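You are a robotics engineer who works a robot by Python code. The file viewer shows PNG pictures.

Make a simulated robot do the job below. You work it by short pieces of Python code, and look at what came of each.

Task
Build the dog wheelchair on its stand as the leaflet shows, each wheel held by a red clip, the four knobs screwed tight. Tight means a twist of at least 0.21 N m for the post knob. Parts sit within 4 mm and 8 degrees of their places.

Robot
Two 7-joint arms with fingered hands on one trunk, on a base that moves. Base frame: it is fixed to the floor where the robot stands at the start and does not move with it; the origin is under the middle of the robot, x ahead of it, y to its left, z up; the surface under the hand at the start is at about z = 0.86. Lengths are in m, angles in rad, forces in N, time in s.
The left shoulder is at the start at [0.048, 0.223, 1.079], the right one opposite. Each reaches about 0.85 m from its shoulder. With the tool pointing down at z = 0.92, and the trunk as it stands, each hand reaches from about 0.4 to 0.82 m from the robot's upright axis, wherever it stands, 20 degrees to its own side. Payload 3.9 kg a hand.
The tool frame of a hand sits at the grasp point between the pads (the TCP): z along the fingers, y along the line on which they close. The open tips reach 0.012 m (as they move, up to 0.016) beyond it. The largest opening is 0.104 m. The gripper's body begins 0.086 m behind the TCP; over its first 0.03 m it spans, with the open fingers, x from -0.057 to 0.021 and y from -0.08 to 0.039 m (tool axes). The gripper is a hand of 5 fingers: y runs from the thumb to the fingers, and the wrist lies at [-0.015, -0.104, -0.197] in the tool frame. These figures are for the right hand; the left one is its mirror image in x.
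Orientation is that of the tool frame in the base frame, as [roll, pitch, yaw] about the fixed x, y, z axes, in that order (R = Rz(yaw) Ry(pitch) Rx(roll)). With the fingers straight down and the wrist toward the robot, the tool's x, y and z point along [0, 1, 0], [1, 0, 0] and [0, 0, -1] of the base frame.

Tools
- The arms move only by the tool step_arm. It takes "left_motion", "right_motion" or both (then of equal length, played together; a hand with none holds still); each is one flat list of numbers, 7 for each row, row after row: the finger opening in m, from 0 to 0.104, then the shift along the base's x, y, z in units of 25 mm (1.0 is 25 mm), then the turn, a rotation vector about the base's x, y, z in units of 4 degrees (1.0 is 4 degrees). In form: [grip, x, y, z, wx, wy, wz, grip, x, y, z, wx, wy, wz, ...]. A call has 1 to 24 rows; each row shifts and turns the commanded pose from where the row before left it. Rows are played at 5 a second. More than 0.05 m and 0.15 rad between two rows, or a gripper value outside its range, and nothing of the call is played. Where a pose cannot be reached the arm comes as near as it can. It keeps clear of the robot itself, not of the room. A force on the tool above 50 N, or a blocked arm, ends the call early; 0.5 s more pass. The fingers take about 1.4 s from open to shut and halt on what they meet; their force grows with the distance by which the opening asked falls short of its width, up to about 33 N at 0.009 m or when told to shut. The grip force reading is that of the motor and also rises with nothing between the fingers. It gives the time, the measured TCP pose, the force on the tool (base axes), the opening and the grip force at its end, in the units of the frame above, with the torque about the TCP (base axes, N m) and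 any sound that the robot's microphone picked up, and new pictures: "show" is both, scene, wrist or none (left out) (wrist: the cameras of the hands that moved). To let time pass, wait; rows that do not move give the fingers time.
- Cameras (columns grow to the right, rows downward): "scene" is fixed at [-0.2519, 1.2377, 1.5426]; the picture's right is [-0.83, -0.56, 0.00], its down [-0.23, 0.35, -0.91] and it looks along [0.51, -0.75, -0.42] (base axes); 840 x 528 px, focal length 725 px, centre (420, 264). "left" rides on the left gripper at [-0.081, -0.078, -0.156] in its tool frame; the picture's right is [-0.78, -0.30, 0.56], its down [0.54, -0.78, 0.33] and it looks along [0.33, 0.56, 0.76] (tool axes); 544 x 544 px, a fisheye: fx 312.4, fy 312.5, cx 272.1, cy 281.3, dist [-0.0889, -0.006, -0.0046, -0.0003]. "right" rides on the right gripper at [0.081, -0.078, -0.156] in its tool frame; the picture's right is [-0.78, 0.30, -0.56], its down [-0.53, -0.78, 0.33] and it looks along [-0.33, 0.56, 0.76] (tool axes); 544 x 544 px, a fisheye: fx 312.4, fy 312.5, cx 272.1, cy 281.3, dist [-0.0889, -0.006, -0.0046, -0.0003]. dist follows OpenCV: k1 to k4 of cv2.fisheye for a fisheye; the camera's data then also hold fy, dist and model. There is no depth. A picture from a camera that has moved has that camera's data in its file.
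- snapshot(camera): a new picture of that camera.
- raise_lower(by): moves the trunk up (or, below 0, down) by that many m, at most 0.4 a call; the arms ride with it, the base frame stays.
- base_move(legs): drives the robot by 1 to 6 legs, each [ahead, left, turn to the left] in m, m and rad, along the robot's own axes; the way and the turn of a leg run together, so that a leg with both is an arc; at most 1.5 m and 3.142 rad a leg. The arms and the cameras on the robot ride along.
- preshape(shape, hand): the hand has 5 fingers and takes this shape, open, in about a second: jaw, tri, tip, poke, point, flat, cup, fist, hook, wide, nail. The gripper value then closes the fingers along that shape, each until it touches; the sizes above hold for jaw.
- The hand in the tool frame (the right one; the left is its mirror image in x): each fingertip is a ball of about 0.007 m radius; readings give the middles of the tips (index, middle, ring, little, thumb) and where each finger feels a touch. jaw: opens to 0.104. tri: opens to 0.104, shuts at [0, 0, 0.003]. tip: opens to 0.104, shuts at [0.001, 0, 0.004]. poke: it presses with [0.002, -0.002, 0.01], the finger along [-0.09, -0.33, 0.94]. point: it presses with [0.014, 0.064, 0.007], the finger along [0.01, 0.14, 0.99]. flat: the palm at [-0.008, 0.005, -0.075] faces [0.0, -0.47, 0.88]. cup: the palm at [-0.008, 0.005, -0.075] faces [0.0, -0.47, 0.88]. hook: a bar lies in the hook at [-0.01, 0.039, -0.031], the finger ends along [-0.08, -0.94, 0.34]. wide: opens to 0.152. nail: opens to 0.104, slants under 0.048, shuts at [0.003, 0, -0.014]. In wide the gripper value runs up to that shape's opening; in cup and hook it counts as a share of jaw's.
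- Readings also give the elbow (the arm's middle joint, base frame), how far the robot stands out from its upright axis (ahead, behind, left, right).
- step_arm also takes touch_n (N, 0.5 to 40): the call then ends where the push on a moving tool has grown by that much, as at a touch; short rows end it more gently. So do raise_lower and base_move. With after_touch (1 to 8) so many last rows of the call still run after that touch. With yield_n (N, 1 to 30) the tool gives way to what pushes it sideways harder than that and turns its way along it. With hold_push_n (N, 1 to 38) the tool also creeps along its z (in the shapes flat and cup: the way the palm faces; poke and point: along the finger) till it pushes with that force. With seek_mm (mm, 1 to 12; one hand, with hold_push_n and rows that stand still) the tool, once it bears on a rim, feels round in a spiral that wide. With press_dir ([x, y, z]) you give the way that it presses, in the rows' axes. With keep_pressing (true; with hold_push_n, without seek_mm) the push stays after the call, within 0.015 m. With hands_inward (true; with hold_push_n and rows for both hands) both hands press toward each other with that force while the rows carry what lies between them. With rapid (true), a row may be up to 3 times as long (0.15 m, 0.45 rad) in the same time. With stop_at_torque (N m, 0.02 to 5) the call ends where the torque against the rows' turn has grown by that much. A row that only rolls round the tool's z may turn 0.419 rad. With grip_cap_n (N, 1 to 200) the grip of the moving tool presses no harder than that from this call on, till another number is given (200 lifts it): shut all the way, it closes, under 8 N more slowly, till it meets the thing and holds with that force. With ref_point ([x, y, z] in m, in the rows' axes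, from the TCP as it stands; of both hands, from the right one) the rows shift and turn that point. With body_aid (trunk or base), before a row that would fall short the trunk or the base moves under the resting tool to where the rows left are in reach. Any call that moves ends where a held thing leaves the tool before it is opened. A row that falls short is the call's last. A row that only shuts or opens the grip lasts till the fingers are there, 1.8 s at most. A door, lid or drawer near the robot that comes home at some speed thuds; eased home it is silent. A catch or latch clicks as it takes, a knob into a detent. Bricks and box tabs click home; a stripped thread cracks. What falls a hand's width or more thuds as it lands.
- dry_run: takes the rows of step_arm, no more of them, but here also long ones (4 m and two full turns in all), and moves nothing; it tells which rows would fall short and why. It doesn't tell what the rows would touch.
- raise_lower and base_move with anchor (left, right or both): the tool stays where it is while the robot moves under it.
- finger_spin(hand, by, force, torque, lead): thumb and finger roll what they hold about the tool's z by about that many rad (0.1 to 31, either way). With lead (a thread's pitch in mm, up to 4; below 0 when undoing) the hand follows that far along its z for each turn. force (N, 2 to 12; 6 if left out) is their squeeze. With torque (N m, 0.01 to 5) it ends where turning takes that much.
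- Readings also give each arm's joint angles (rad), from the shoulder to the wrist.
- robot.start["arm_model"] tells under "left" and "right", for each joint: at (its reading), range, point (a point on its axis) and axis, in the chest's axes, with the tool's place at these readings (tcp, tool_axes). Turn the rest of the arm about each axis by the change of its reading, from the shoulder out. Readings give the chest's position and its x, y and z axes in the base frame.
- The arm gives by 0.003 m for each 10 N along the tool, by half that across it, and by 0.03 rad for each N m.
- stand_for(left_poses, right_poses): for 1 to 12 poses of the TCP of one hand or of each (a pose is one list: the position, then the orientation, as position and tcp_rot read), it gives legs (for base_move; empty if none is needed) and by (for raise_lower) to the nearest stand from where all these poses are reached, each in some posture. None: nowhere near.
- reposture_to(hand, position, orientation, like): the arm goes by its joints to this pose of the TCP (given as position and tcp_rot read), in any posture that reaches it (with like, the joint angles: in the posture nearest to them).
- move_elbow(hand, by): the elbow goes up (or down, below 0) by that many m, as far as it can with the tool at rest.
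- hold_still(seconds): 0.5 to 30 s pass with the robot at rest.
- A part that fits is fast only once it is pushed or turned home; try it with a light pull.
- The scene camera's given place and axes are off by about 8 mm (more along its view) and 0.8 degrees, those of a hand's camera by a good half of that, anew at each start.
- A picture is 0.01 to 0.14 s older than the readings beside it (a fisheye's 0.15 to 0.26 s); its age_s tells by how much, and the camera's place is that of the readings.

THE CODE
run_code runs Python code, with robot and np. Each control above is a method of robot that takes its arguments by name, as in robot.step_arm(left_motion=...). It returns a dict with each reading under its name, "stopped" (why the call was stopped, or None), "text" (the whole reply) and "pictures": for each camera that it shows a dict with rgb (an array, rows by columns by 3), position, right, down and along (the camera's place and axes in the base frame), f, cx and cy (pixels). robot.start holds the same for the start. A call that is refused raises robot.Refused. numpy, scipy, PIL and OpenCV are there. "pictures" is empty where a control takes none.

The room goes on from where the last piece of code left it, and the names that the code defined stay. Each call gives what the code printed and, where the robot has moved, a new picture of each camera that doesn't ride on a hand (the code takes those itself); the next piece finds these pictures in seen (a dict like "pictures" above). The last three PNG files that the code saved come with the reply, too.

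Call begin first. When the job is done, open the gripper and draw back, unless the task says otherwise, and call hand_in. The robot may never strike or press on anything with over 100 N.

Request:
begin()

```text
The code runs in /workdir/runs/start0.
clock: 0.0
left_position: [0.3647, 0.3453, 1.1979]
left_tcp_rot: [-3.139, 0.001, 1.572]
left_force: [0.5, 0.5, -0.4]
left_ft_torque: [0.0, 0.02, 0.01]
left_finger_gap: 0.1038
left_grasp_force: 0.1
left_shape: jaw
left_fingertips: [[-0.0056, 0.0574, 0.0029], [0.0105, 0.0586, 0.0042], [0.028, 0.0595, -0.0003], [0.0426, 0.0571, -0.0183], [0.0003, -0.0586, 0.0019]]
left_joint angles: [2.248, 1.183, -1.028, 1.876, 1.676, -2.011, 0.707]
left_elbow: [0.1649, 0.5223, 1.159]
right_position: [0.4365, -0.0249, 1.1628]
right_tcp_rot: [-3.139, 0.0, 1.572]
right_force: [-0.8, 0.1, 0.0]
right_ft_torque: [0.0, 0.03, -0.05]
right_finger_gap: 0.1032
right_grasp_force: 0.0
right_shape: jaw
right_fingertips: [[0.0059, 0.0576, 0.0032], [-0.0107, 0.0583, 0.0038], [-0.0278, 0.0589, -0.0001], [-0.043, 0.0574, -0.019], [0.0004, -0.0588, 0.0022]]
right_joint angles: [2.126, 0.319, -1.117, 1.733, -1.731, 1.977, -1.808]
right_elbow: [0.3347, -0.3097, 1.2177]
trunk travel left (down, up): [-0.2, 0.191]
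robot x, y, heading: [-0.0031, 0.0008, 0.001]
stands out: [0.512, 0.415, 0.596, 0.376]
chest position: [0.0096, 0.0019, 1.0835]
chest axes: [[0.9912, -0.0002, -0.1324], [0.0, 1.0, -0.0015], [0.1324, 0.0015, 0.9912]]
at 0 s; pictures: scene
```

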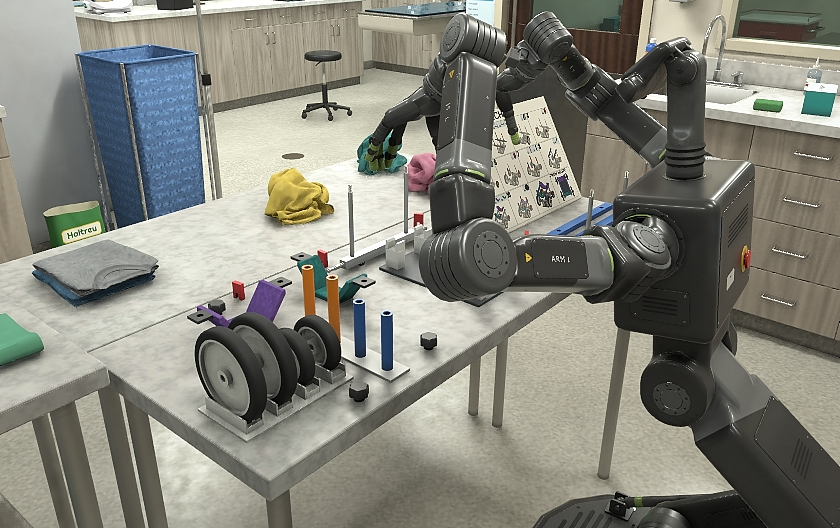

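```python
from PIL import Image
import cv2, json
print(robot.start.keys())
print(robot.start['arm_model'])
for c in ['left','right','scene']:
    r=robot.snapshot(camera=c)
    p=r['pictures'][c]
    print({k:v for k,v in p.items() if k!='rgb'})
    im=Image.fromarray(p['rgb']); im=im.resize((im.width*2,im.height*2),Image.LANCZOS); im.save(c+'.png')
print(r.keys())
```

```text
dict_keys(['stopped', 'text', 'clock', 'left_position', 'left_tcp_rot', 'left_force', 'left_ft_torque', 'left_finger_gap', 'left_grasp_force', 'left_shape', 'left_fingertips', 'left_joint angles', 'left_elbow', 'right_position', 'right_tcp_rot', 'right_force', 'right_ft_torque', 'right_finger_gap', 'right_grasp_force', 'right_shape', 'right_fingertips', 'right_joint angles', 'right_elbow', 'trunk travel left (down, up)', 'robot x, y, heading', 'stands out', 'chest position', 'chest axes', 'pictures', 'arm_model'])
{'left': {'at': [2.24781, 1.18298, -1.028, 1.8771, 1.67534, -2.01079, 0.70651], 'range': [[-1.15192, 2.96706], [-0.40143, 2.56563], [-2.56563, 2.56563], [0.03491, 2.51327], [-2.86234, 2.86234], [-2.00713, 2.00713], [-3.00197, 3.00197]], 'point': [[0.0387, 0.1519, 0.0007], [0.0387, 0.2214, 0.0008], [0.0676, 0.3124, 0.0243], [0.141, 0.5181, 0.097], [0.1668, 0.4768, 0.1829], [0.2061, 0.3557, 0.3444], [0.2447, 0.3558, 0.3053]], 'axis': [[0.0002, -1.0, -0.0015], [-0.6273, -0.0013, 0.7787], [-0.2943, -0.9255, -0.2386], [0.9096, -0.1946, -0.3671], [-0.1909, 0.5889, -0.7853], [-0.462, -0.7598, -0.4575], [-0.7023, -0.0017, 0.7119]], 'slides': [False, False, False, False, False, False, False], 'tcp': [0.3357, 0.3411, 0.1627], 'tool_axes': [[-0.0003, 1.0, 0.002], [0.9912, 0.0, 0.1325], [0.1325, 0.0021, -0.9912]]}, 'right': {'at': [2.12633, 0.31852, -1.11614, 1.73311, -1.73119, 1.97676, -1.80834], 'range':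 [[-1.15192, 2.96706], [-0.40143, 2.56563], [-2.56563, 2.56563], [0.03491, 2.51327], [-2.86234, 2.86234], [-2.00713, 2.00713], [-3.00197, 3.00197]], 'point': [[0.0388, -0.1552, 0.0003], [0.0388, -0.2247, 0.0002], [0.118, -0.2555, 0.0494], [0.3031, -0.3104, 0.1748], [0.3071, -0.2275, 0.2285], [0.2816, -0.0441, 0.3179], [0.3203, -0.044, 0.2788]], 'axis': [[0.0002, -1.0, -0.0015], [0.5283, 0.0014, -0.8491], [0.8064, -0.3138, 0.5013], [-0.5913, -0.4181, 0.6896], [-0.1236, 0.892, 0.4349], [-0.6922, 0.2365, -0.6818], [0.702, 0.0017, -0.7121]], 'slides': [False, False, False, False, False, False, False], 'tcp': [0.4112, -0.0287, 0.1362], 'tool_axes': [[-0.0003, 1.0, 0.002], [0.9912, 0.0001, 0.1321], [0.1321, 0.002, -0.9912]]}}
{'position': array([0.287 , 0.2635, 1.3549]), 'right': array([-0.2969, -0.7767, -0.5554]), 'down': array([-0.7775,  0.5344, -0.3315]), 'along': array([ 0.5544,  0.3334, -0.7626]), 'f': 312.4, 'cx': 272.1, 'cy': 281.3, 'fy': 312.5, 'dist': array([-0.0889, -0.006 , -0.0046, -0.0003]), 'model': 'fisheye', 'age_s': 0.235}
{'position': array([0.3582, 0.0561, 1.3182]), 'right': array([ 0.2968, -0.7751,  0.5578]), 'down': array([-0.7781, -0.535 , -0.3295]), 'along': array([ 0.5538, -0.3362, -0.7618]), 'f': 312.4, 'cx': 272.1, 'cy': 281.3, 'fy': 312.5, 'dist': array([-0.0889, -0.006 , -0.0046, -0.0003]), 'model': 'fisheye', 'age_s': 0.19}
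{'position': array([-0.2519,  1.2377,  1.5426]), 'right': array([-0.8273, -0.5617,  0.    ]), 'down': array([-0.2344,  0.3453, -0.9087]), 'along': array([ 0.5105, -0.7518, -0.4174]), 'f': 725.3, 'cx': 420.0, 'cy': 264.0, 'age_s': 0.099}
dict_keys(['stopped', 'text', 'taken', 'pictures'])
at 0 s; pictures: left.png, right.png, scene.png
```

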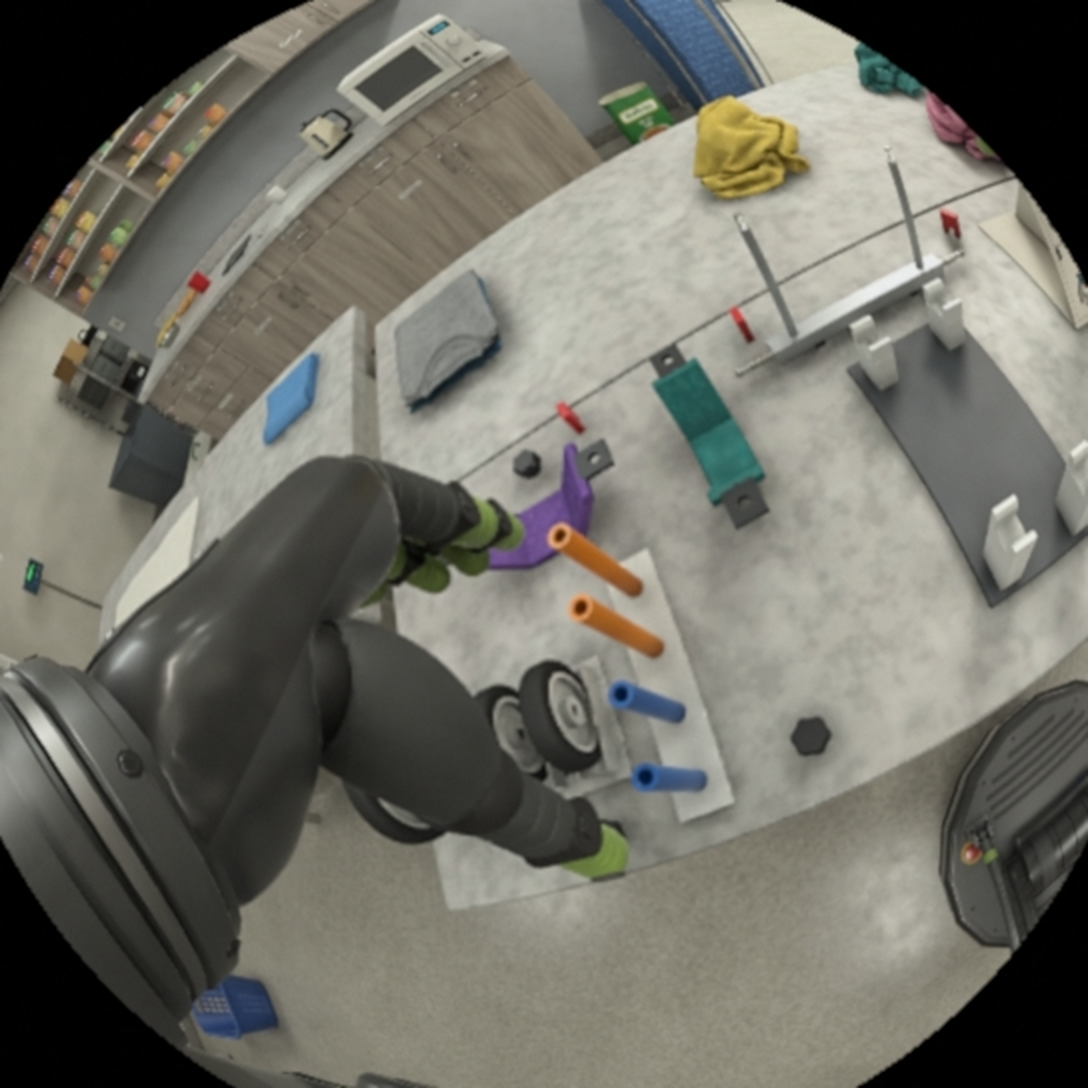

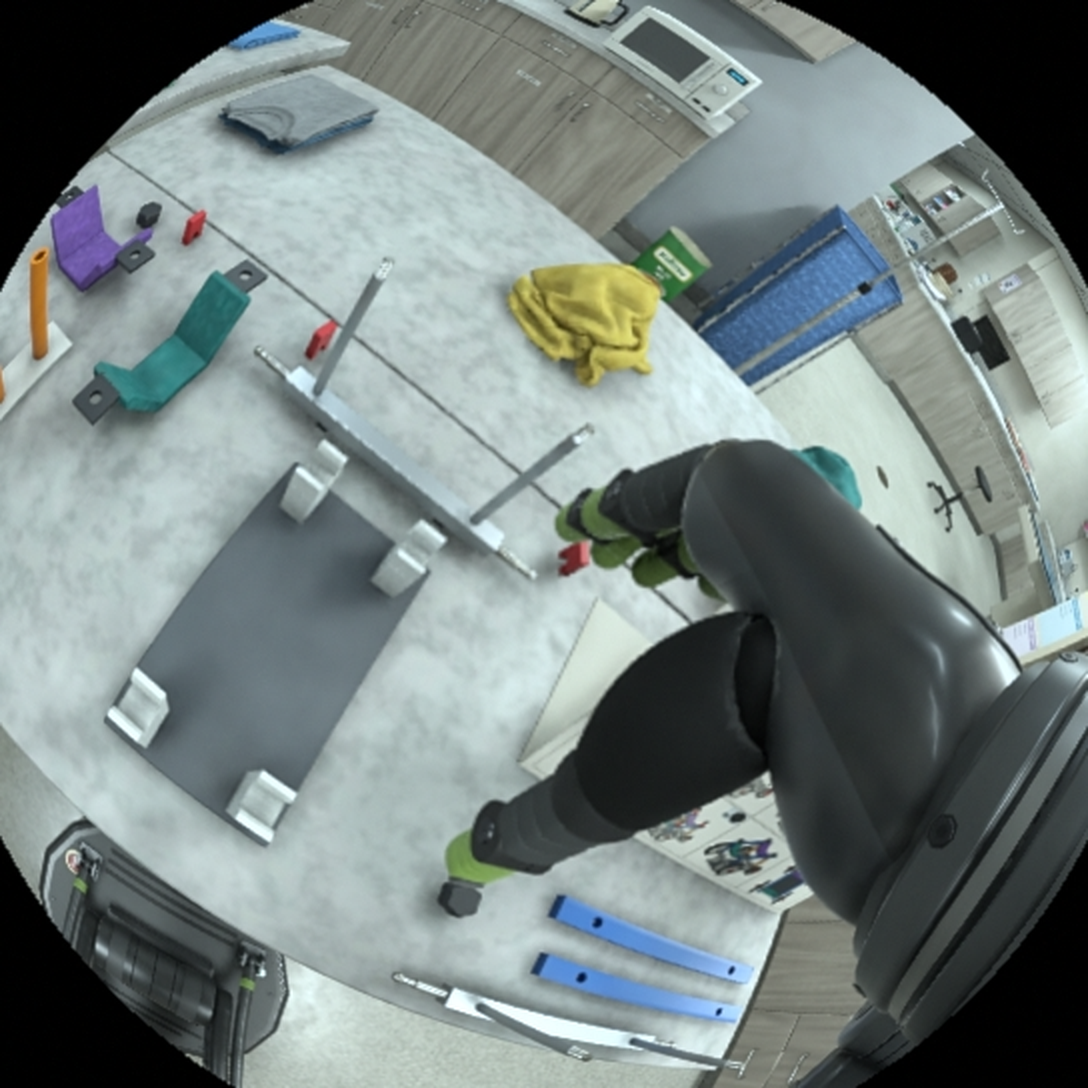

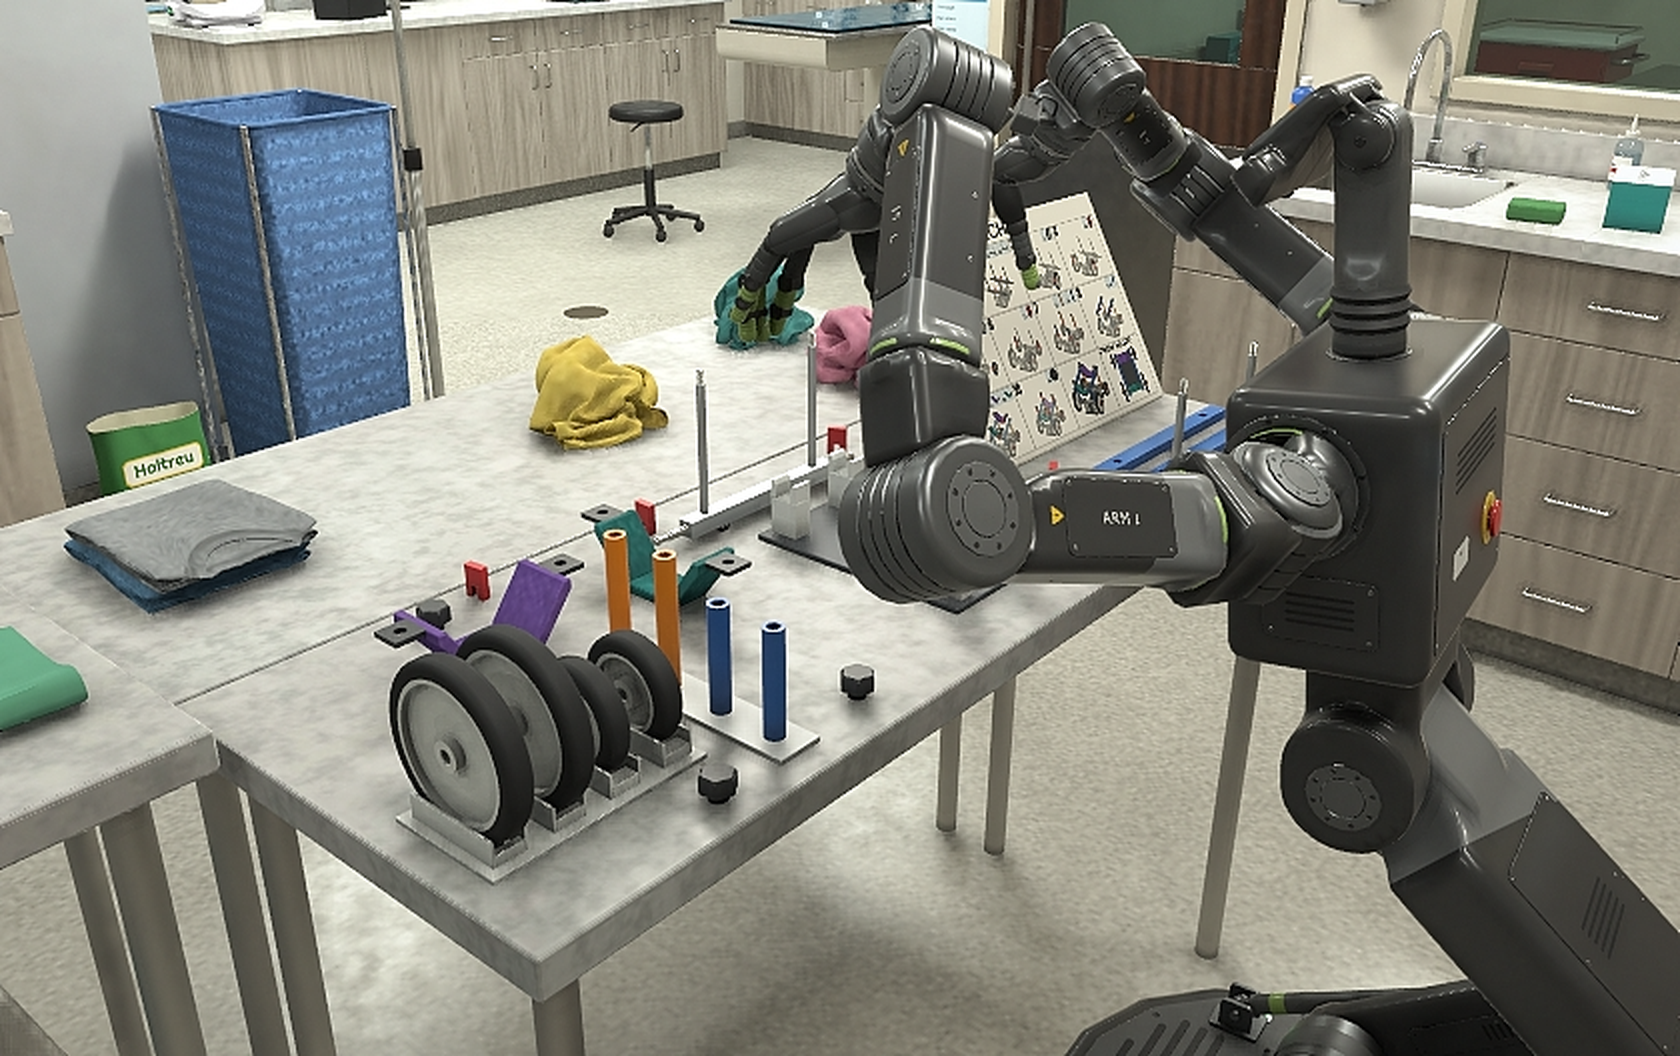

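```python
lib = r'''
import numpy as np, cv2, pickle, time
from PIL import Image, ImageDraw
from scipy.spatial.transform import Rotation as Rot
from scipy.optimize import least_squares
np.set_printoptions(precision=4, suppress=True, linewidth=160)
A=np.array
def unit(v):
    v=A(v,float); return v/np.linalg.norm(v)
def camR(p):
    M=np.stack([p['right'],p['down'],p['along']],1)
    u,s,vt=np.linalg.svd(M); return u@vt
def proj(p,X):
    X=np.asarray(X,float); c=(X-p['position'])@camR(p)
    if p.get('model')=='fisheye':
        r=np.hypot(c[...,0],c[...,1]); th=np.arctan2(r,c[...,2]); k=p['dist']
        td=th*(1+k[0]*th**2+k[1]*th**4+k[2]*th**6+k[3]*th**8)
        s=td/np.maximum(r,1e-12)
        return np.stack([p['f']*c[...,0]*s+p['cx'],p['fy']*c[...,1]*s+p['cy']],-1)
    return np.stack([p['f']*c[...,0]/c[...,2]+p['cx'],p['f']*c[...,1]/c[...,2]+p['cy']],-1)
def ray(p,uv):
    uv=np.asarray(uv,float)
    x=(uv[...,0]-p['cx'])/p['f']; y=(uv[...,1]-p['cy'])/p.get('fy',p['f'])
    if p.get('model')=='fisheye':
        td=np.hypot(x,y); th=td.copy(); k=p['dist']
        for i in range(20):
            f=th*(1+k[0]*th**2+k[1]*th**4+k[2]*th**6+k[3]*th**8)-td
            th=th-f/(1+3*k[0]*th**2+5*k[1]*th**4+7*k[2]*th**6+9*k[3]*th**8)
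        s=np.sin(th)/np.maximum(td,1e-12); d=np.stack([x*s,y*s,np.cos(th)],-1)
    else:
        d=np.stack([x,y,np.ones_like(x)],-1); d/=np.linalg.norm(d,axis=-1,keepdims=True)
    return d@camR(p).T
def onz(p,uv,z):
    d=ray(p,uv); t=(z-p['position'][2])/d[...,2]; return p['position']+d*np.asarray(t)[...,None]
def onplane(p,uv,P0,n):
    d=ray(p,uv); t=((A(P0)-p['position'])@A(n))/(d@A(n)); return p['position']+d*np.asarray(t)[...,None]
def tri(obs):
    M=np.zeros((3,3)); b=np.zeros(3)
    for p,uv in obs:
        d=ray(p,uv); Q=np.eye(3)-np.outer(d,d); M+=Q; b+=Q@p['position']
    X=np.linalg.solve(M,b)
    return X,[round(float(np.linalg.norm(proj(p,X)-A(uv))),1) for p,uv in obs]
def view(p,X,fov=40,size=900,up=(0,0,1)):
    # virtual pinhole camera aimed at X
    a=unit(A(X)-p['position']); r=unit(np.cross(a,up)); d=np.cross(a,r)
    f=size/2/np.tan(np.radians(fov/2))
    q=dict(position=p['position'],right=r,down=d,along=a,f=f,cx=size/2,cy=size/2)
    u,v=np.meshgrid(np.arange(size),np.arange(size))
    m=proj(p,p['position']+ray(q,np.stack([u,v],-1))).astype(np.float32)
    q['rgb']=cv2.remap(p['rgb'],m[...,0],m[...,1],cv2.INTER_CUBIC)
    return q
def ortho(p,z,x0,x1,y0,y1,res=0.0005):
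    xs=np.arange(x1,x0,-res); ys=np.arange(y1,y0,-res)
    Y,X=np.meshgrid(ys,xs); m=proj(p,np.stack([X,Y,np.full_like(X,z)],-1)).astype(np.float32)
    return cv2.remap(p['rgb'],m[...,0],m[...,1],cv2.INTER_CUBIC)
def save(im,name,scale=1,grid=0):
    if isinstance(im,dict): im=im['rgb']
    im=Image.fromarray(im)
    if scale!=1: im=im.resize((int(im.width*scale),int(im.height*scale)),Image.LANCZOS)
    if grid:
        d=ImageDraw.Draw(im)
        for x in range(0,im.width,grid):
            d.line([(x,0),(x,8)],fill=(255,255,0)); d.text((x+2,8),str(x),fill=(255,255,0))
        for y in range(0,im.height,grid):
            d.line([(0,y),(8,y)],fill=(255,255,0)); d.text((10,y-5),str(y),fill=(255,255,0))
    im.save(name+'.png')
'''
open('lib.py','w').write(lib); exec(lib)
S=dict(robot.start)
P={}
def snap(c,name=None):
    p=robot.snapshot(camera=c)['pictures'][c]
    if name: P[name]=p
    return p
L0=snap('left','L0');R0=snap('right','R0');S0=snap('scene','S0')
h=lambda u,v:(u/2-0.25,v/2-0.25)
for n,o in dict(postA=[(L0,h(739,217)),(R0,h(387,260)),(S0,h(700,371))],postB=[(L0,h(888,149)),(R0,h(589,429)),(S0,h(812,335))],
   clip=[(L0,h(570,415)),(R0,h(194,225)),(S0,h(476,578))],orange=[(L0,h(560,537)),(R0,h(40,257)),(S0,h(615,535))],
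   standc=[(L0,h(848,370)),(S0,h(759,536))],standc2=[(L0,h(991,603)),(R0,h(106,718)),(S0,h(956,611))],
   leafBR=[(R0,h(778,912)),(S0,h(1163,399))],postC=[(R0,h(582,1053)),(S0,h(1184,380))],postD=[(R0,h(742,1067)),(S0,h(1254,343))]).items():
    print(n,tri(o))
print(onz(R0,h(521,763),0.86),onz(R0,h(598,599),0.86))
save(ortho(L0,0.86,0.2,0.9,-0.2,0.8,0.001),'a');save(ortho(R0,0.86,0.2,0.9,-0.8,0.5,0.001),'b')
```

```text
postA (array([0.679 , 0.1271, 1.0561]), [3.3, 2.7, 2.2])
postB (array([ 0.6642, -0.0524,  1.0532]), [2.5, 3.0, 1.6])
clip (array([0.7722, 0.3725, 0.8902]), [2.2, 1.9, 2.6])
orange (array([0.558 , 0.3944, 1.0021]), [3.4, 2.3, 2.7])
standc (array([0.6166, 0.1139, 0.8822]), [0.4, 0.3])
standc2 (array([0.3626, 0.13  , 0.8724]), [1.9, 2.5, 0.7])
leafBR (array([ 0.4518, -0.6123,  0.8611]), [1.8, 2.0])
postC (array([ 0.2807, -0.2086,  1.0324]), [0.3, 0.2])
postD (array([ 0.2638, -0.387 ,  1.0337]), [1.5, 1.4])
[ 0.5025 -0.1922  0.86  ] [ 0.6922 -0.2149  0.86  ]
at 0 s; pictures: a.png, b.png
```

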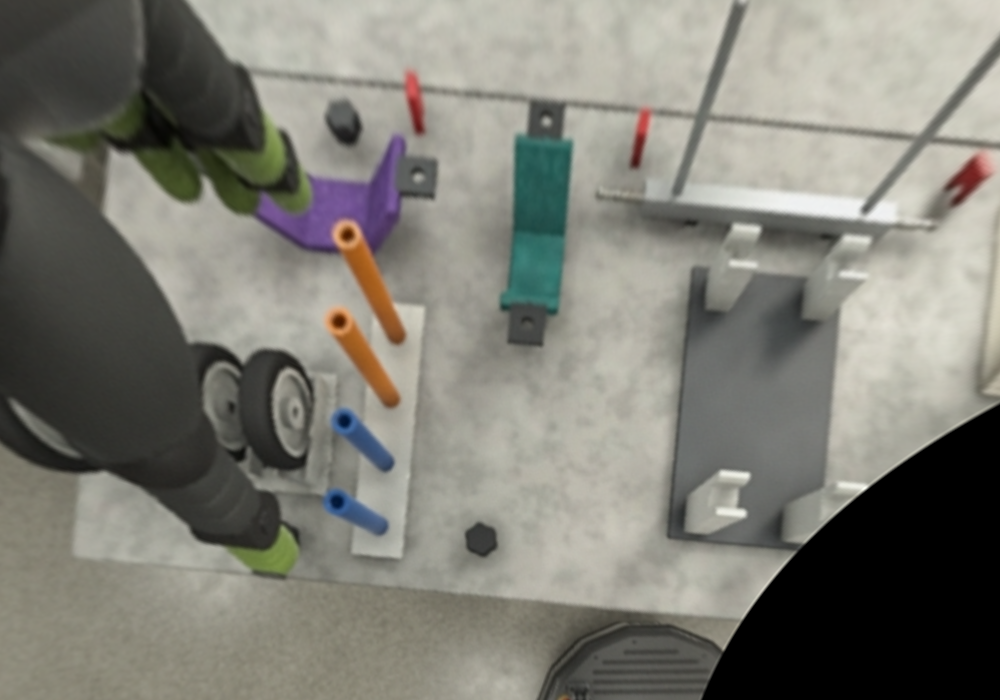

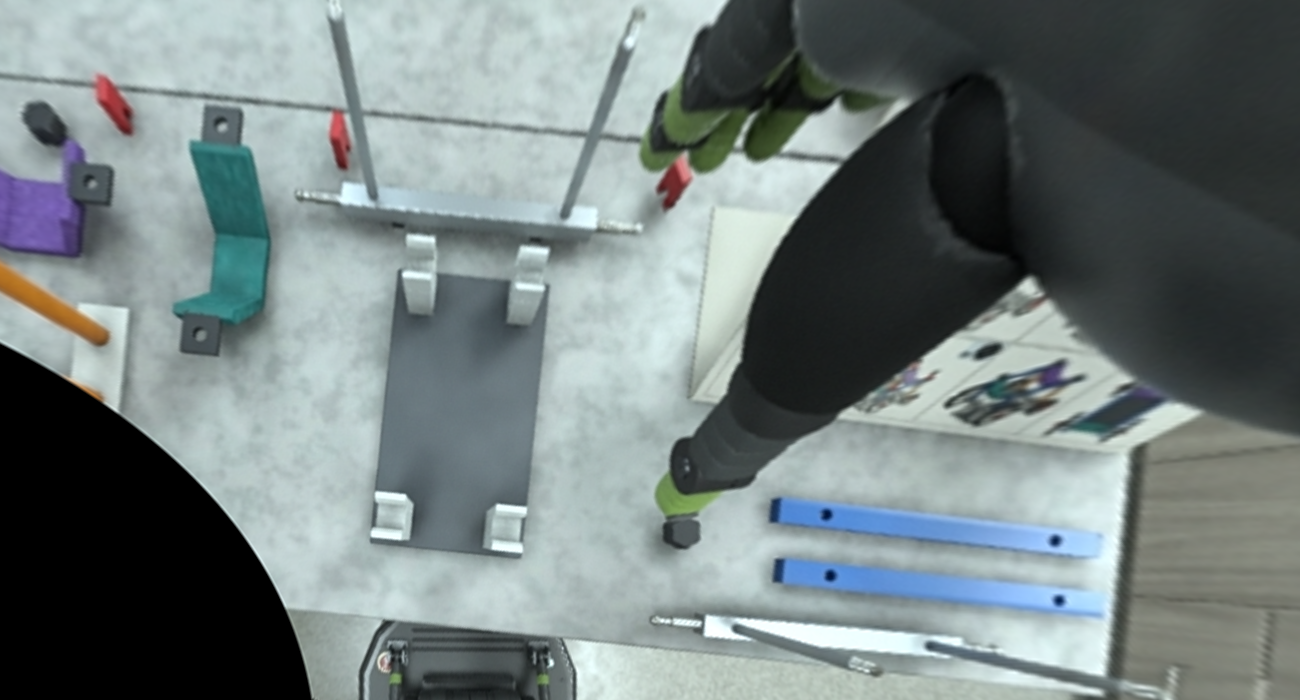

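```python
lib2 = r'''
G={'left':0.104,'right':0.104}
def upd(r):
    for k,v in r.items():
        if k not in('pictures',): S[k]=v
    return r
def pos(hd): return A(S[hd+'_position'],float)
def rot(hd): return Rot.from_euler('xyz',S[hd+'_tcp_rot']).as_matrix()
def eul(R): return Rot.from_matrix(R).as_euler('xyz').tolist()
def RV(v,deg=True): return Rot.from_rotvec(np.radians(v) if deg else v).as_matrix()
Rz=lambda d:RV([0,0,d]); Rx=lambda d:RV([d,0,0]); Ry=lambda d:RV([0,d,0])
DOWN=A([[0,1,0],[1,0,0],[0,0,-1.]]).T
def mkrows(p0,R0,wps,g,step=0.03,rstep=0.12):
    rows=[]
    for w in wps:
        p1=A(w[0],float) if w[0] is not None else p0; R1=w[1] if len(w)>1 and w[1] is not None else R0
        rv=Rot.from_matrix(R1@R0.T).as_rotvec(); d=p1-p0
        n=max(1,int(np.ceil(max(np.linalg.norm(d)/step,np.linalg.norm(rv)/rstep))))
        rows+=[[g,*(d/n/0.025),*(np.degrees(rv)/n/4)]]*n
        p0,R0=p1,R1
    return rows
def flat(rows): return [float(x) for r in rows for x in r]
def st(hd):
    rv=np.degrees(Rot.from_matrix(rot(hd)@DOWN.T).as_rotvec())
    print(hd,'p',pos(hd),'rv',rv.round(1),'F',S[hd+'_force'],'T',S[hd+'_ft_torque'],'gap',S[hd+'_finger_gap'],'gf',S[hd+'_grasp_force'],'q',A(S[hd+'_joint angles']).round(2).tolist(),'stop',S['stopped'])
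def extra(r):
    keys=['clock','left_','right_','trunk travel','robot x','stands out','chest ','at ']
    for l in r['text'].split('\n'):
        if l.strip() and (not any(l.startswith(k) for k in keys) or 'touch' in l or 'sound' in l): print('  >',l)
def play(hd,rows,quiet=False,**kw):
    for i in range(0,len(rows),24):
        r=upd(robot.step_arm(**{hd+'_motion':flat(rows[i:i+24])},**kw))
        if not quiet or r['stopped']: extra(r)
        if r['stopped']: break
    G[hd]=rows[-1][0]
    if not quiet: st(hd)
    return r
def go(hd,p=None,R=None,g=None,step=0.03,rstep=0.12,quiet=False,via=(),**kw):
    g=G[hd] if g is None else g
    return play(hd,mkrows(pos(hd),rot(hd),list(via)+[(p,R)],g,step,rstep),quiet=quiet,**kw)
def rel(hd,d=(0,0,0),rv=(0,0,0),**kw):
    return go(hd,pos(hd)+A(d),RV(rv)@rot(hd),**kw)
def grip(hd,g,n=1,**kw):
    return play(hd,[[g,0,0,0,0,0,0]]*n,**kw)
def dry(hd,wps,step=0.1,rstep=0.4):
    rows=mkrows(pos(hd),rot(hd),wps,G[hd],step,rstep)
    r=robot.dry_run(**{hd+'_motion':flat(rows)}); print(len(rows),'rows:',r['text']); return r
CAM={'right':A([0.081,-0.078,-0.156]),'left':A([-0.081,-0.078,-0.156])}
def snap(c,name=None):
    p=robot.snapshot(camera=c)['pictures'][c]
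    if c!='scene': p['tp']=pos(c); p['tR']=rot(c)
    p['cam']=c; p['base']=S['robot x, y, heading']
    if name: P[name]=p
    return p
'''
open('lib2.py','w').write(lib2); exec(lib2)
L0=snap('left','L0');R0=snap('right','R0')
Rt=Rz(-55)@Ry(-25)@DOWN
pt=A([0.36,-0.52,1.16])
print(pt+Rt@CAM['right'],Rt@A([-0.33,0.56,0.76]))
dry('right',[([0.40,-0.15,1.22],None),([0.36,-0.52,1.22],Rt),(pt,Rt)])
```

```text
[ 0.348  -0.3616  1.2684] [ 0.205  -0.8681 -0.4521]
7 rows: right hand would fall short: row 6 (row 6: joint 1, 6 at its end (1 is at the shoulder); short by 0.058 m and 0.175 rad; another posture of the arm reaches the last pose; with body_aid the robot looks for a place from which the rows are in reach)
right fingertips at the last pose, as now bent (base frame): [[0.394, -0.562, 1.183], [0.381, -0.573, 1.182], [0.366, -0.581, 1.186], [0.348, -0.582, 1.202], [0.329, -0.478, 1.134]]
at 0 s; pictures: scene
```

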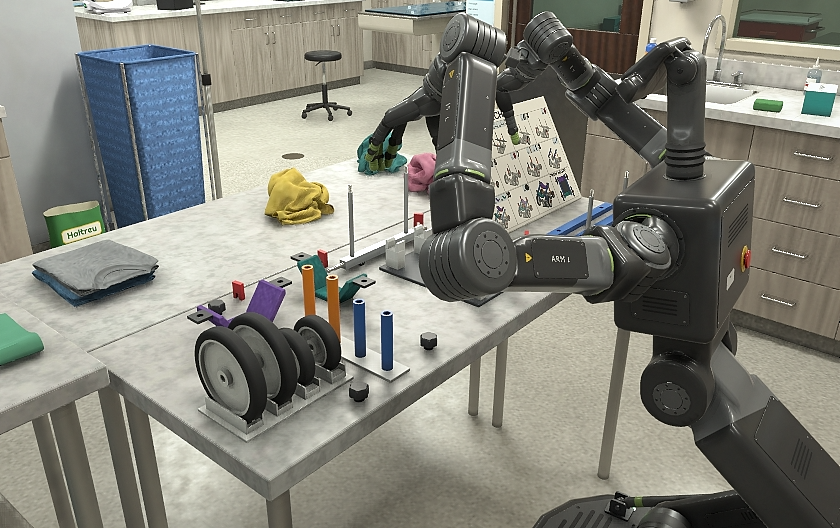

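```python
lib3 = r'''
AM=robot.start['arm_model']
def _rod(a,t):
    K=A([[0,-a[2],a[1]],[a[2],0,-a[0]],[-a[1],a[0],0]]); return np.eye(3)+np.sin(t)*K+(1-np.cos(t))*K@K
_AM={h:dict(at=A(m['at']),rng=A(m['range']),pt=A(m['point']),ax=A([unit(a) for a in m['axis']]),tcp=A(m['tcp']),R=A(m['tool_axes']).T) for h,m in AM.items()}
def chest():
    return A(S['chest position']),A(S['chest axes']).T
def fk(hd,q,ch=None):
    m=_AM[hd]; c,C=ch or chest(); R=C.copy(); t=c.copy(); pts=[];axs=[]
    for i in range(7):
        pts.append(R@m['pt'][i]+t); axs.append(R@m['ax'][i])
        Ri=_rod(m['ax'][i],q[i]-m['at'][i]); t=t+R@(m['pt'][i]-Ri@m['pt'][i]); R=R@Ri
    return R@m['tcp']+t,R@m['R'],A(pts),A(axs)
def ik1(hd,p,R,q0,ch=None,it=60):
    m=_AM[hd]; q=A(q0,float); lo,hi=m['rng'].T; mid=(lo+hi)/2; hw=(hi-lo)/2
    for k in range(it):
        p1,R1,pts,axs=fk(hd,q,ch)
        e=np.r_[p-p1,0.3*Rot.from_matrix(R@R1.T).as_rotvec()]
        J=np.r_[np.cross(axs,p1-pts).T,0.3*axs.T]
        Ji=J.T@np.linalg.inv(J@J.T+1e-4*np.eye(6))
        u=(q-mid)/hw; g=-0.3*u**7*(k<it-12)
        dq=Ji@e+(np.eye(7)-Ji@J)@g
        dq*=min(1,0.4/np.abs(dq).max()); q=np.clip(q+dq,lo,hi)
    p1,R1,pts,axs=fk(hd,q,ch)
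    err=np.linalg.norm(np.r_[p-p1,0.3*Rot.from_matrix(R@R1.T).as_rotvec()])
    return q,err,np.minimum(q-lo,hi-q).min(),pts
def ik(hd,p,R,ch=None,n=12,show=True):
    m=_AM[hd]; rs=np.random.RandomState(0); out=[]
    for i in range(n):
        q0=S[hd+'_joint angles'] if i==0 else rs.uniform(*(m['rng'].T*0.8))
        q,err,mar,pts=ik1(hd,A(p,float),R,q0,ch)
        if err<0.003 and not any(np.abs(q-o[0]).max()<0.5 for o in out): out.append((q,mar,pts[3],i==0))
    if show:
        for o in out: print('   q',o[0].round(2),'margin %.2f'%o[1],'elbow',o[2].round(2),'(cur)' if o[3] else '')
        if not out: print('   none')
    return out
'''
open('lib3.py','w').write(lib3); exec(lib3)
print(fk('right',S['right_joint angles'])[:2])
for pt,Rt in [([0.42,-0.58,1.12],DOWN),([0.42,-0.58,1.12],Rz(-20)@Ry(-20)@DOWN),([0.44,-0.55,1.15],Ry(-25)@DOWN)]:
    print(pt); ik('right',pt,Rt)
    dry('right',[([0.42,-0.15,1.22],Ry(-10)@DOWN),([0.42,-0.55,1.22],Rt),(pt,Rt)])
```

```text
(array([ 0.4354, -0.027 ,  1.1637]), array([[ 0.0012,  1.    , -0.0012],
       [ 1.    , -0.0011,  0.    ],
       [ 0.    , -0.0012, -1.    ]]))
[0.42, -0.58, 1.12]
   q [-0.3   1.7   1.09  1.35  1.63 -1.6  -0.1 ] margin 0.41 elbow [ 0.08 -0.55  1.13] 
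   q [ 0.2   2.41 -0.43  1.35 -0.36  0.95  2.56] margin 0.16 elbow [ 0.05 -0.45  1.32] 
   q [ 0.28  1.86  0.27  1.35  1.87 -1.39 -0.14] margin 0.61 elbow [ 0.05 -0.54  1.18] 
   q [ 2.43  0.16  1.58  1.35 -1.66 -1.57 -1.51] margin 0.44 elbow [ 0.29 -0.29  1.29] 
   q [ 1.87  1.42 -0.9   1.35  1.46 -1.74 -0.1 ] margin 0.27 elbow [ 0.11 -0.54  1.1 ] 
8 rows: right hand would fall short: row 6, 7, 8 (row 6: joint 7 at its end (1 is at the shoulder); short by 0.058 m and 0.017 rad; another posture of the arm reaches the last pose; with body_aid the robot looks for a place from which the rows are in reach)
right fingertips at the last pose, as now bent (base frame): [[0.476, -0.575, 1.118], [0.477, -0.592, 1.117], [0.477, -0.609, 1.121], [0.475, -0.624, 1.14], [0.359, -0.581, 1.119]]
[0.42, -0.58, 1.12]
   q [ 1.56  1.74 -0.81  1.8  -1.8   1.25 -2.73] margin 0.27 elbow [ 0.01 -0.55  1.1 ] (cur)
   q [-0.33  1.45  1.24  1.8   1.22 -1.43  0.35] margin 0.58 elbow [ 0.04 -0.55  1.06] 
   q [ 2.26 -0.    1.41  1.8   1.99  1.51  1.62] margin 0.40 elbow [ 0.32 -0.24  1.25] 
   q [ 0.21  1.4   0.79  1.8   1.15 -1.52  0.32] margin 0.49 elbow [ 0.07 -0.55  1.04] 
   q [ 2.3  -0.01  1.45  1.8  -1.19 -1.47 -1.54] margin 0.39 elbow [ 0.32 -0.24  1.27] 
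   q [-0.34  1.45  1.24  1.8  -1.92  1.43 -2.79] margin 0.21 elbow [ 0.04 -0.55  1.06] 
8 rows: every row is in reach
right fingertips at the last pose, as now bent (base frame): [[0.473, -0.595, 1.138], [0.468, -0.611, 1.138], [0.461, -0.627, 1.141], [0.448, -0.638, 1.158], [0.367, -0.563, 1.099]]
[0.44, -0.55, 1.15]
   q [-0.32  1.49  1.25  1.67  1.54 -1.29  0.02] margin 0.72 elbow [ 0.05 -0.55  1.07] 
   q [ 0.48  2.41 -0.57  1.67 -0.11  0.49  2.34] margin 0.15 elbow [-0.02 -0.45  1.31] 
   q [ 0.42  1.42  0.62  1.67  1.45 -1.4   0.01] margin 0.61 elbow [ 0.07 -0.55  1.05] 
   q [ 2.5   0.06  1.6   1.67 -1.28 -1.59 -1.73] margin 0.41 elbow [ 0.28 -0.26  1.31] 
7 rows: right hand would fall short: row 6, 7 (row 6: joint 7 at its end (1 is at the shoulder); short by 0.037 m and 0.017 rad; another posture of the arm reaches the last pose; with body_aid the robot looks for a place from which the rows are in reach)
right fingertips at the last pose, as now bent (base frame): [[0.492, -0.545, 1.173], [0.494, -0.562, 1.172], [0.492, -0.579, 1.176], [0.482, -0.594, 1.192], [0.386, -0.551, 1.124]]
at 0 s; pictures: scene
```

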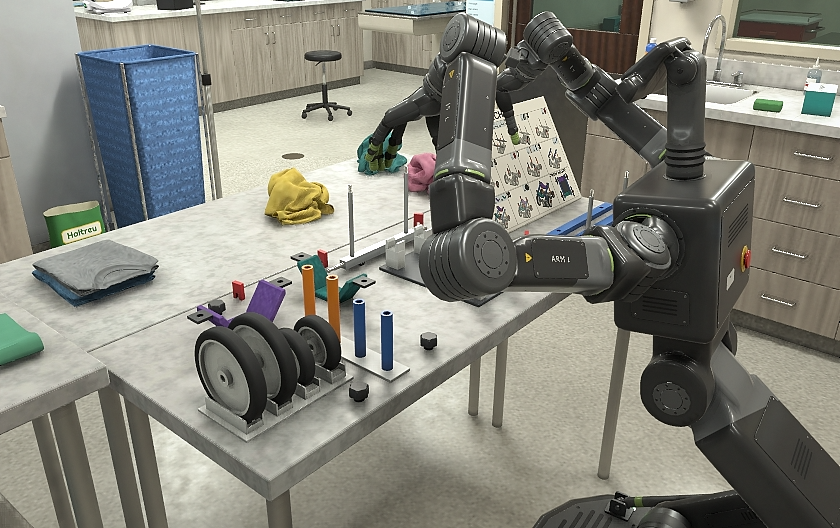

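```python
Rt=Rz(-20)@Ry(-20)@DOWN
r=go('right',[0.42,-0.58,1.12],Rt,via=[([0.42,-0.15,1.22],Ry(-10)@DOWN),([0.42,-0.55,1.22],Rt)])
print(r['text'])
p=snap('right','R1'); save(p,'a',2)
save(view(p,[0.54,-0.41,1.0],fov=85,size=1300),'b')
```

```text
> right joints allow a turn about the tool's z of: [1.222, -0.175]
right p [ 0.4193 -0.5804  1.1215] rv [ -3.5 -19.9 -19.7] F [0.1, 0.6, 0.0] T [0.02, 0.03, -0.01] gap 0.1037 gf 0.0 q [2.2, 1.68, -1.34, 1.79, -1.87, 1.37, -2.77] stop None
clock: 5.8
left_position: [0.3638, 0.3428, 1.1985]
left_tcp_rot: [-3.139, -0.001, 1.572]
left_force: [0.3, 0.5, 0.1]
left_ft_torque: [0.02, -0.01, 0.0]
left_finger_gap: 0.1038
left_grasp_force: 0.1
left_shape: jaw
left_fingertips: [[-0.0056, 0.0574, 0.0029], [0.0105, 0.0586, 0.0042], [0.028, 0.0595, -0.0003], [0.0426, 0.0571, -0.0183], [0.0003, -0.0586, 0.0019]]
left_joint angles: [2.257, 1.178, -1.025, 1.868, 1.677, -2.019, 0.705]
left_elbow: [0.163, 0.5197, 1.1594]
right_position: [0.4193, -0.5804, 1.1215]
right_tcp_rot: [2.79, 0.001, 1.224]
right_force: [0.1, 0.6, 0.0]
right_ft_torque: [0.02, 0.03, -0.01]
right_finger_gap: 0.1037
right_grasp_force: 0.0
right_shape: jaw
right_fingertips: [[0.0059, 0.0576, 0.0032], [-0.0107, 0.0583, 0.0038], [-0.0278, 0.0589, -0.0001], [-0.043, 0.0574, -0.019], [0.0004, -0.0588, 0.0022]]
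right_joint angles: [2.203, 1.682, -1.342, 1.789, -1.866, 1.368, -2.77]
right_elbow: [0.0332, -0.5502, 1.0718]
right joints allow a turn about the tool's z of: [1.222, -0.175]
trunk travel left (down, up): [-0.2, 0.191]
robot x, y, heading: [-0.0031, 0.0008, 0.001]
stands out: [0.486, 0.417, 0.593, 0.646]
chest position: [0.0084, -0.0015, 1.0803]
chest axes: [[0.9909, 0.0001, -0.1349], [0.0, 1.0, 0.0006], [0.1349, -0.0006, 0.9909]]
at 6 s; pictures: scene, a.png, b.png
```

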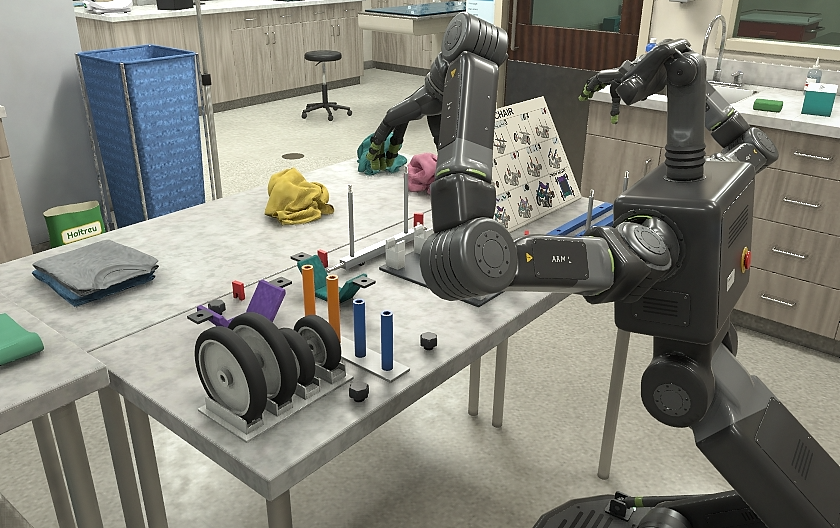

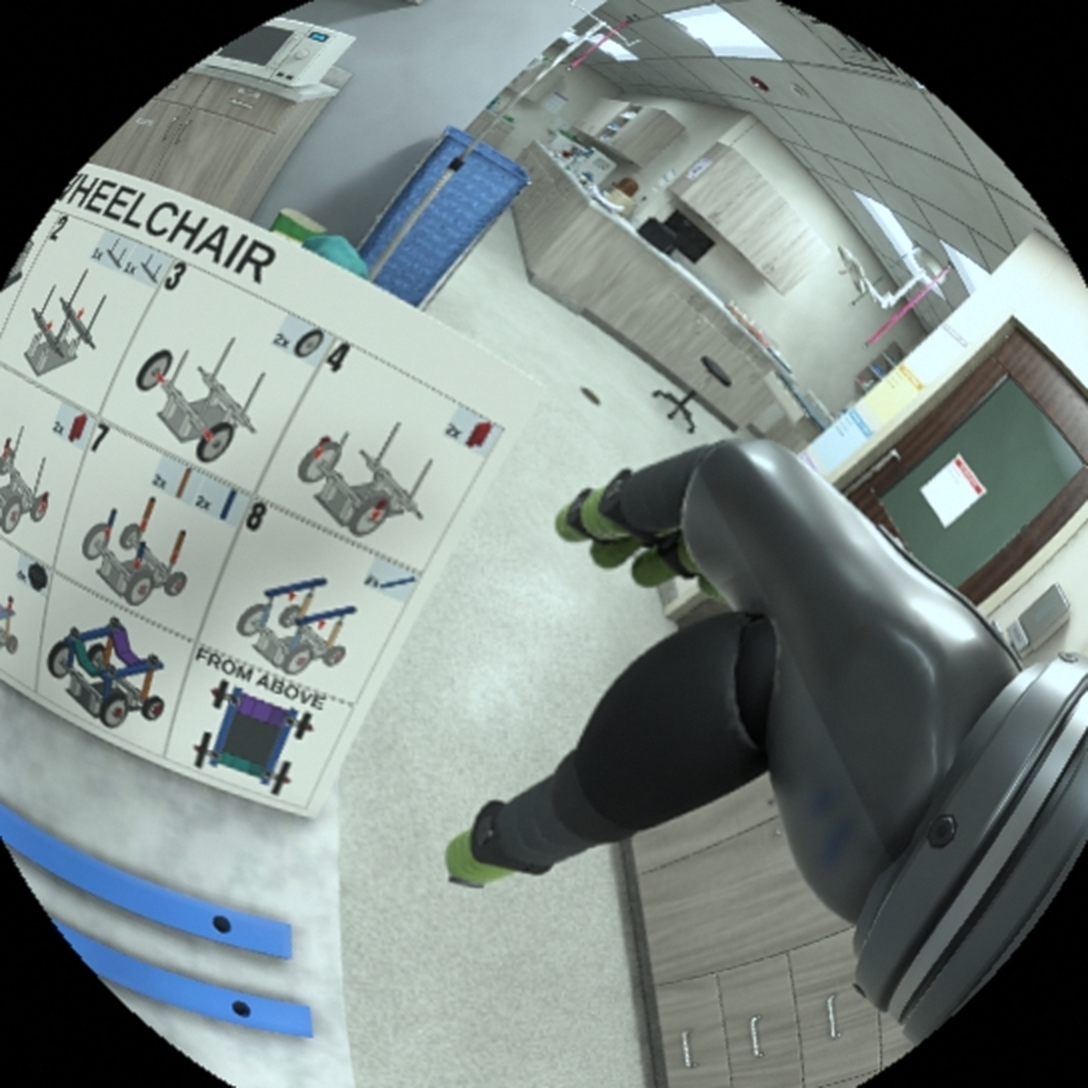

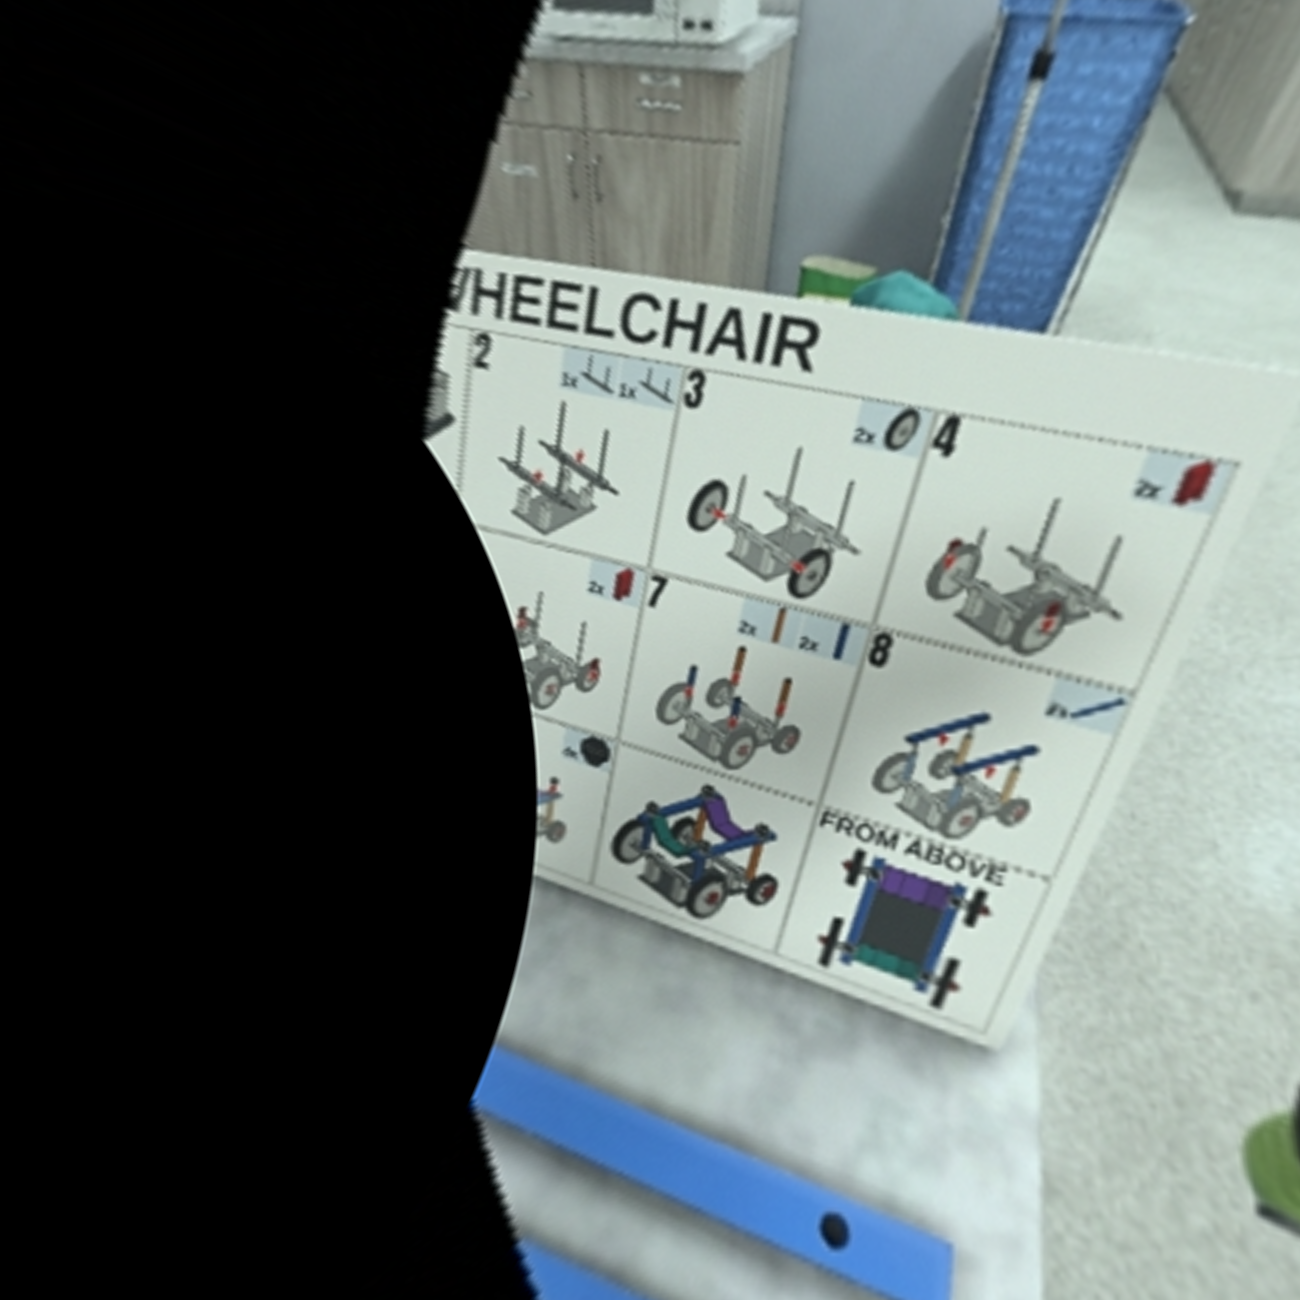

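```python
TR,e=tri([(P['R1'],h(543,385)),(S0,h(1087,192))]); BR,e2=tri([(P['R1'],h(310,817)),(S0,h(1163,399)),(R0,h(778,912))]); print(TR,e,BR,e2)
BL=A([0.5025,-0.1922,0.86])
def leaf(p,res=0.0003):
    ex=unit(BR-BL); ey=unit(TR-BR); W=np.linalg.norm(BR-BL); H=np.linalg.norm(TR-BR)
    u,v=np.meshgrid(np.arange(-0.02,W+0.02,res),np.arange(H+0.02,-0.02,-res))
    m=proj(p,BL+u[...,None]*ex+v[...,None]*ey).astype(np.float32)
    return cv2.remap(p['rgb'],m[...,0],m[...,1],cv2.INTER_CUBIC)
Rt=Rz(-3)@Ry(-15)@DOWN
dry('right',[([0.46,-0.45,1.12],Rt),([0.48,-0.35,1.10],Rt)])
```

```text
[ 0.5968 -0.6174  1.1295] [0.1, 0.0] [ 0.4487 -0.5993  0.8673] [1.0, 2.0, 2.2]
4 rows: every row is in reach
right fingertips at the last pose, as now bent (base frame): [[0.536, -0.349, 1.112], [0.537, -0.366, 1.111], [0.535, -0.382, 1.115], [0.527, -0.397, 1.132], [0.423, -0.348, 1.082]]
at 6 s; pictures: scene
```

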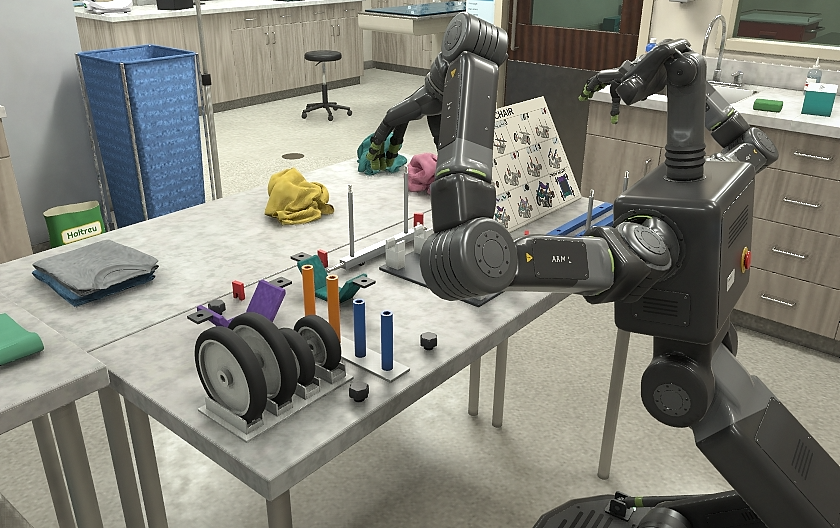

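```python
r=go('right',[0.46,-0.45,1.10],Rt); p=snap('right','R2'); save(leaf(p),'a')
r=go('right',[0.48,-0.33,1.09],Rt); p=snap('right','R3'); save(leaf(p),'b'); save(p,'c',2)
```

```text
> right joints allow a turn about the tool's z of: [2.618, -0.175]
right p [ 0.4598 -0.4507  1.0999] rv [ -0.2 -14.9  -3. ] F [0.1, -0.6, -0.1] T [0.01, 0.01, 0.02] gap 0.1037 gf 0.1 q [2.1, 1.54, -1.35, 1.92, -1.72, 1.33, -2.7] stop None
  > right joints allow a turn about the tool's z of: [5.061, -0.524]
right p [ 0.4784 -0.3296  1.0887] rv [ -0.3 -14.8  -3.1] F [-0.5, 0.1, -0.3] T [0.0, 0.01, 0.01] gap 0.1037 gf 0.1 q [2.05, 1.32, -1.34, 2.1, -1.87, 1.41, -2.31] stop None
at 9 s; pictures: scene, a.png, b.png, c.png
```

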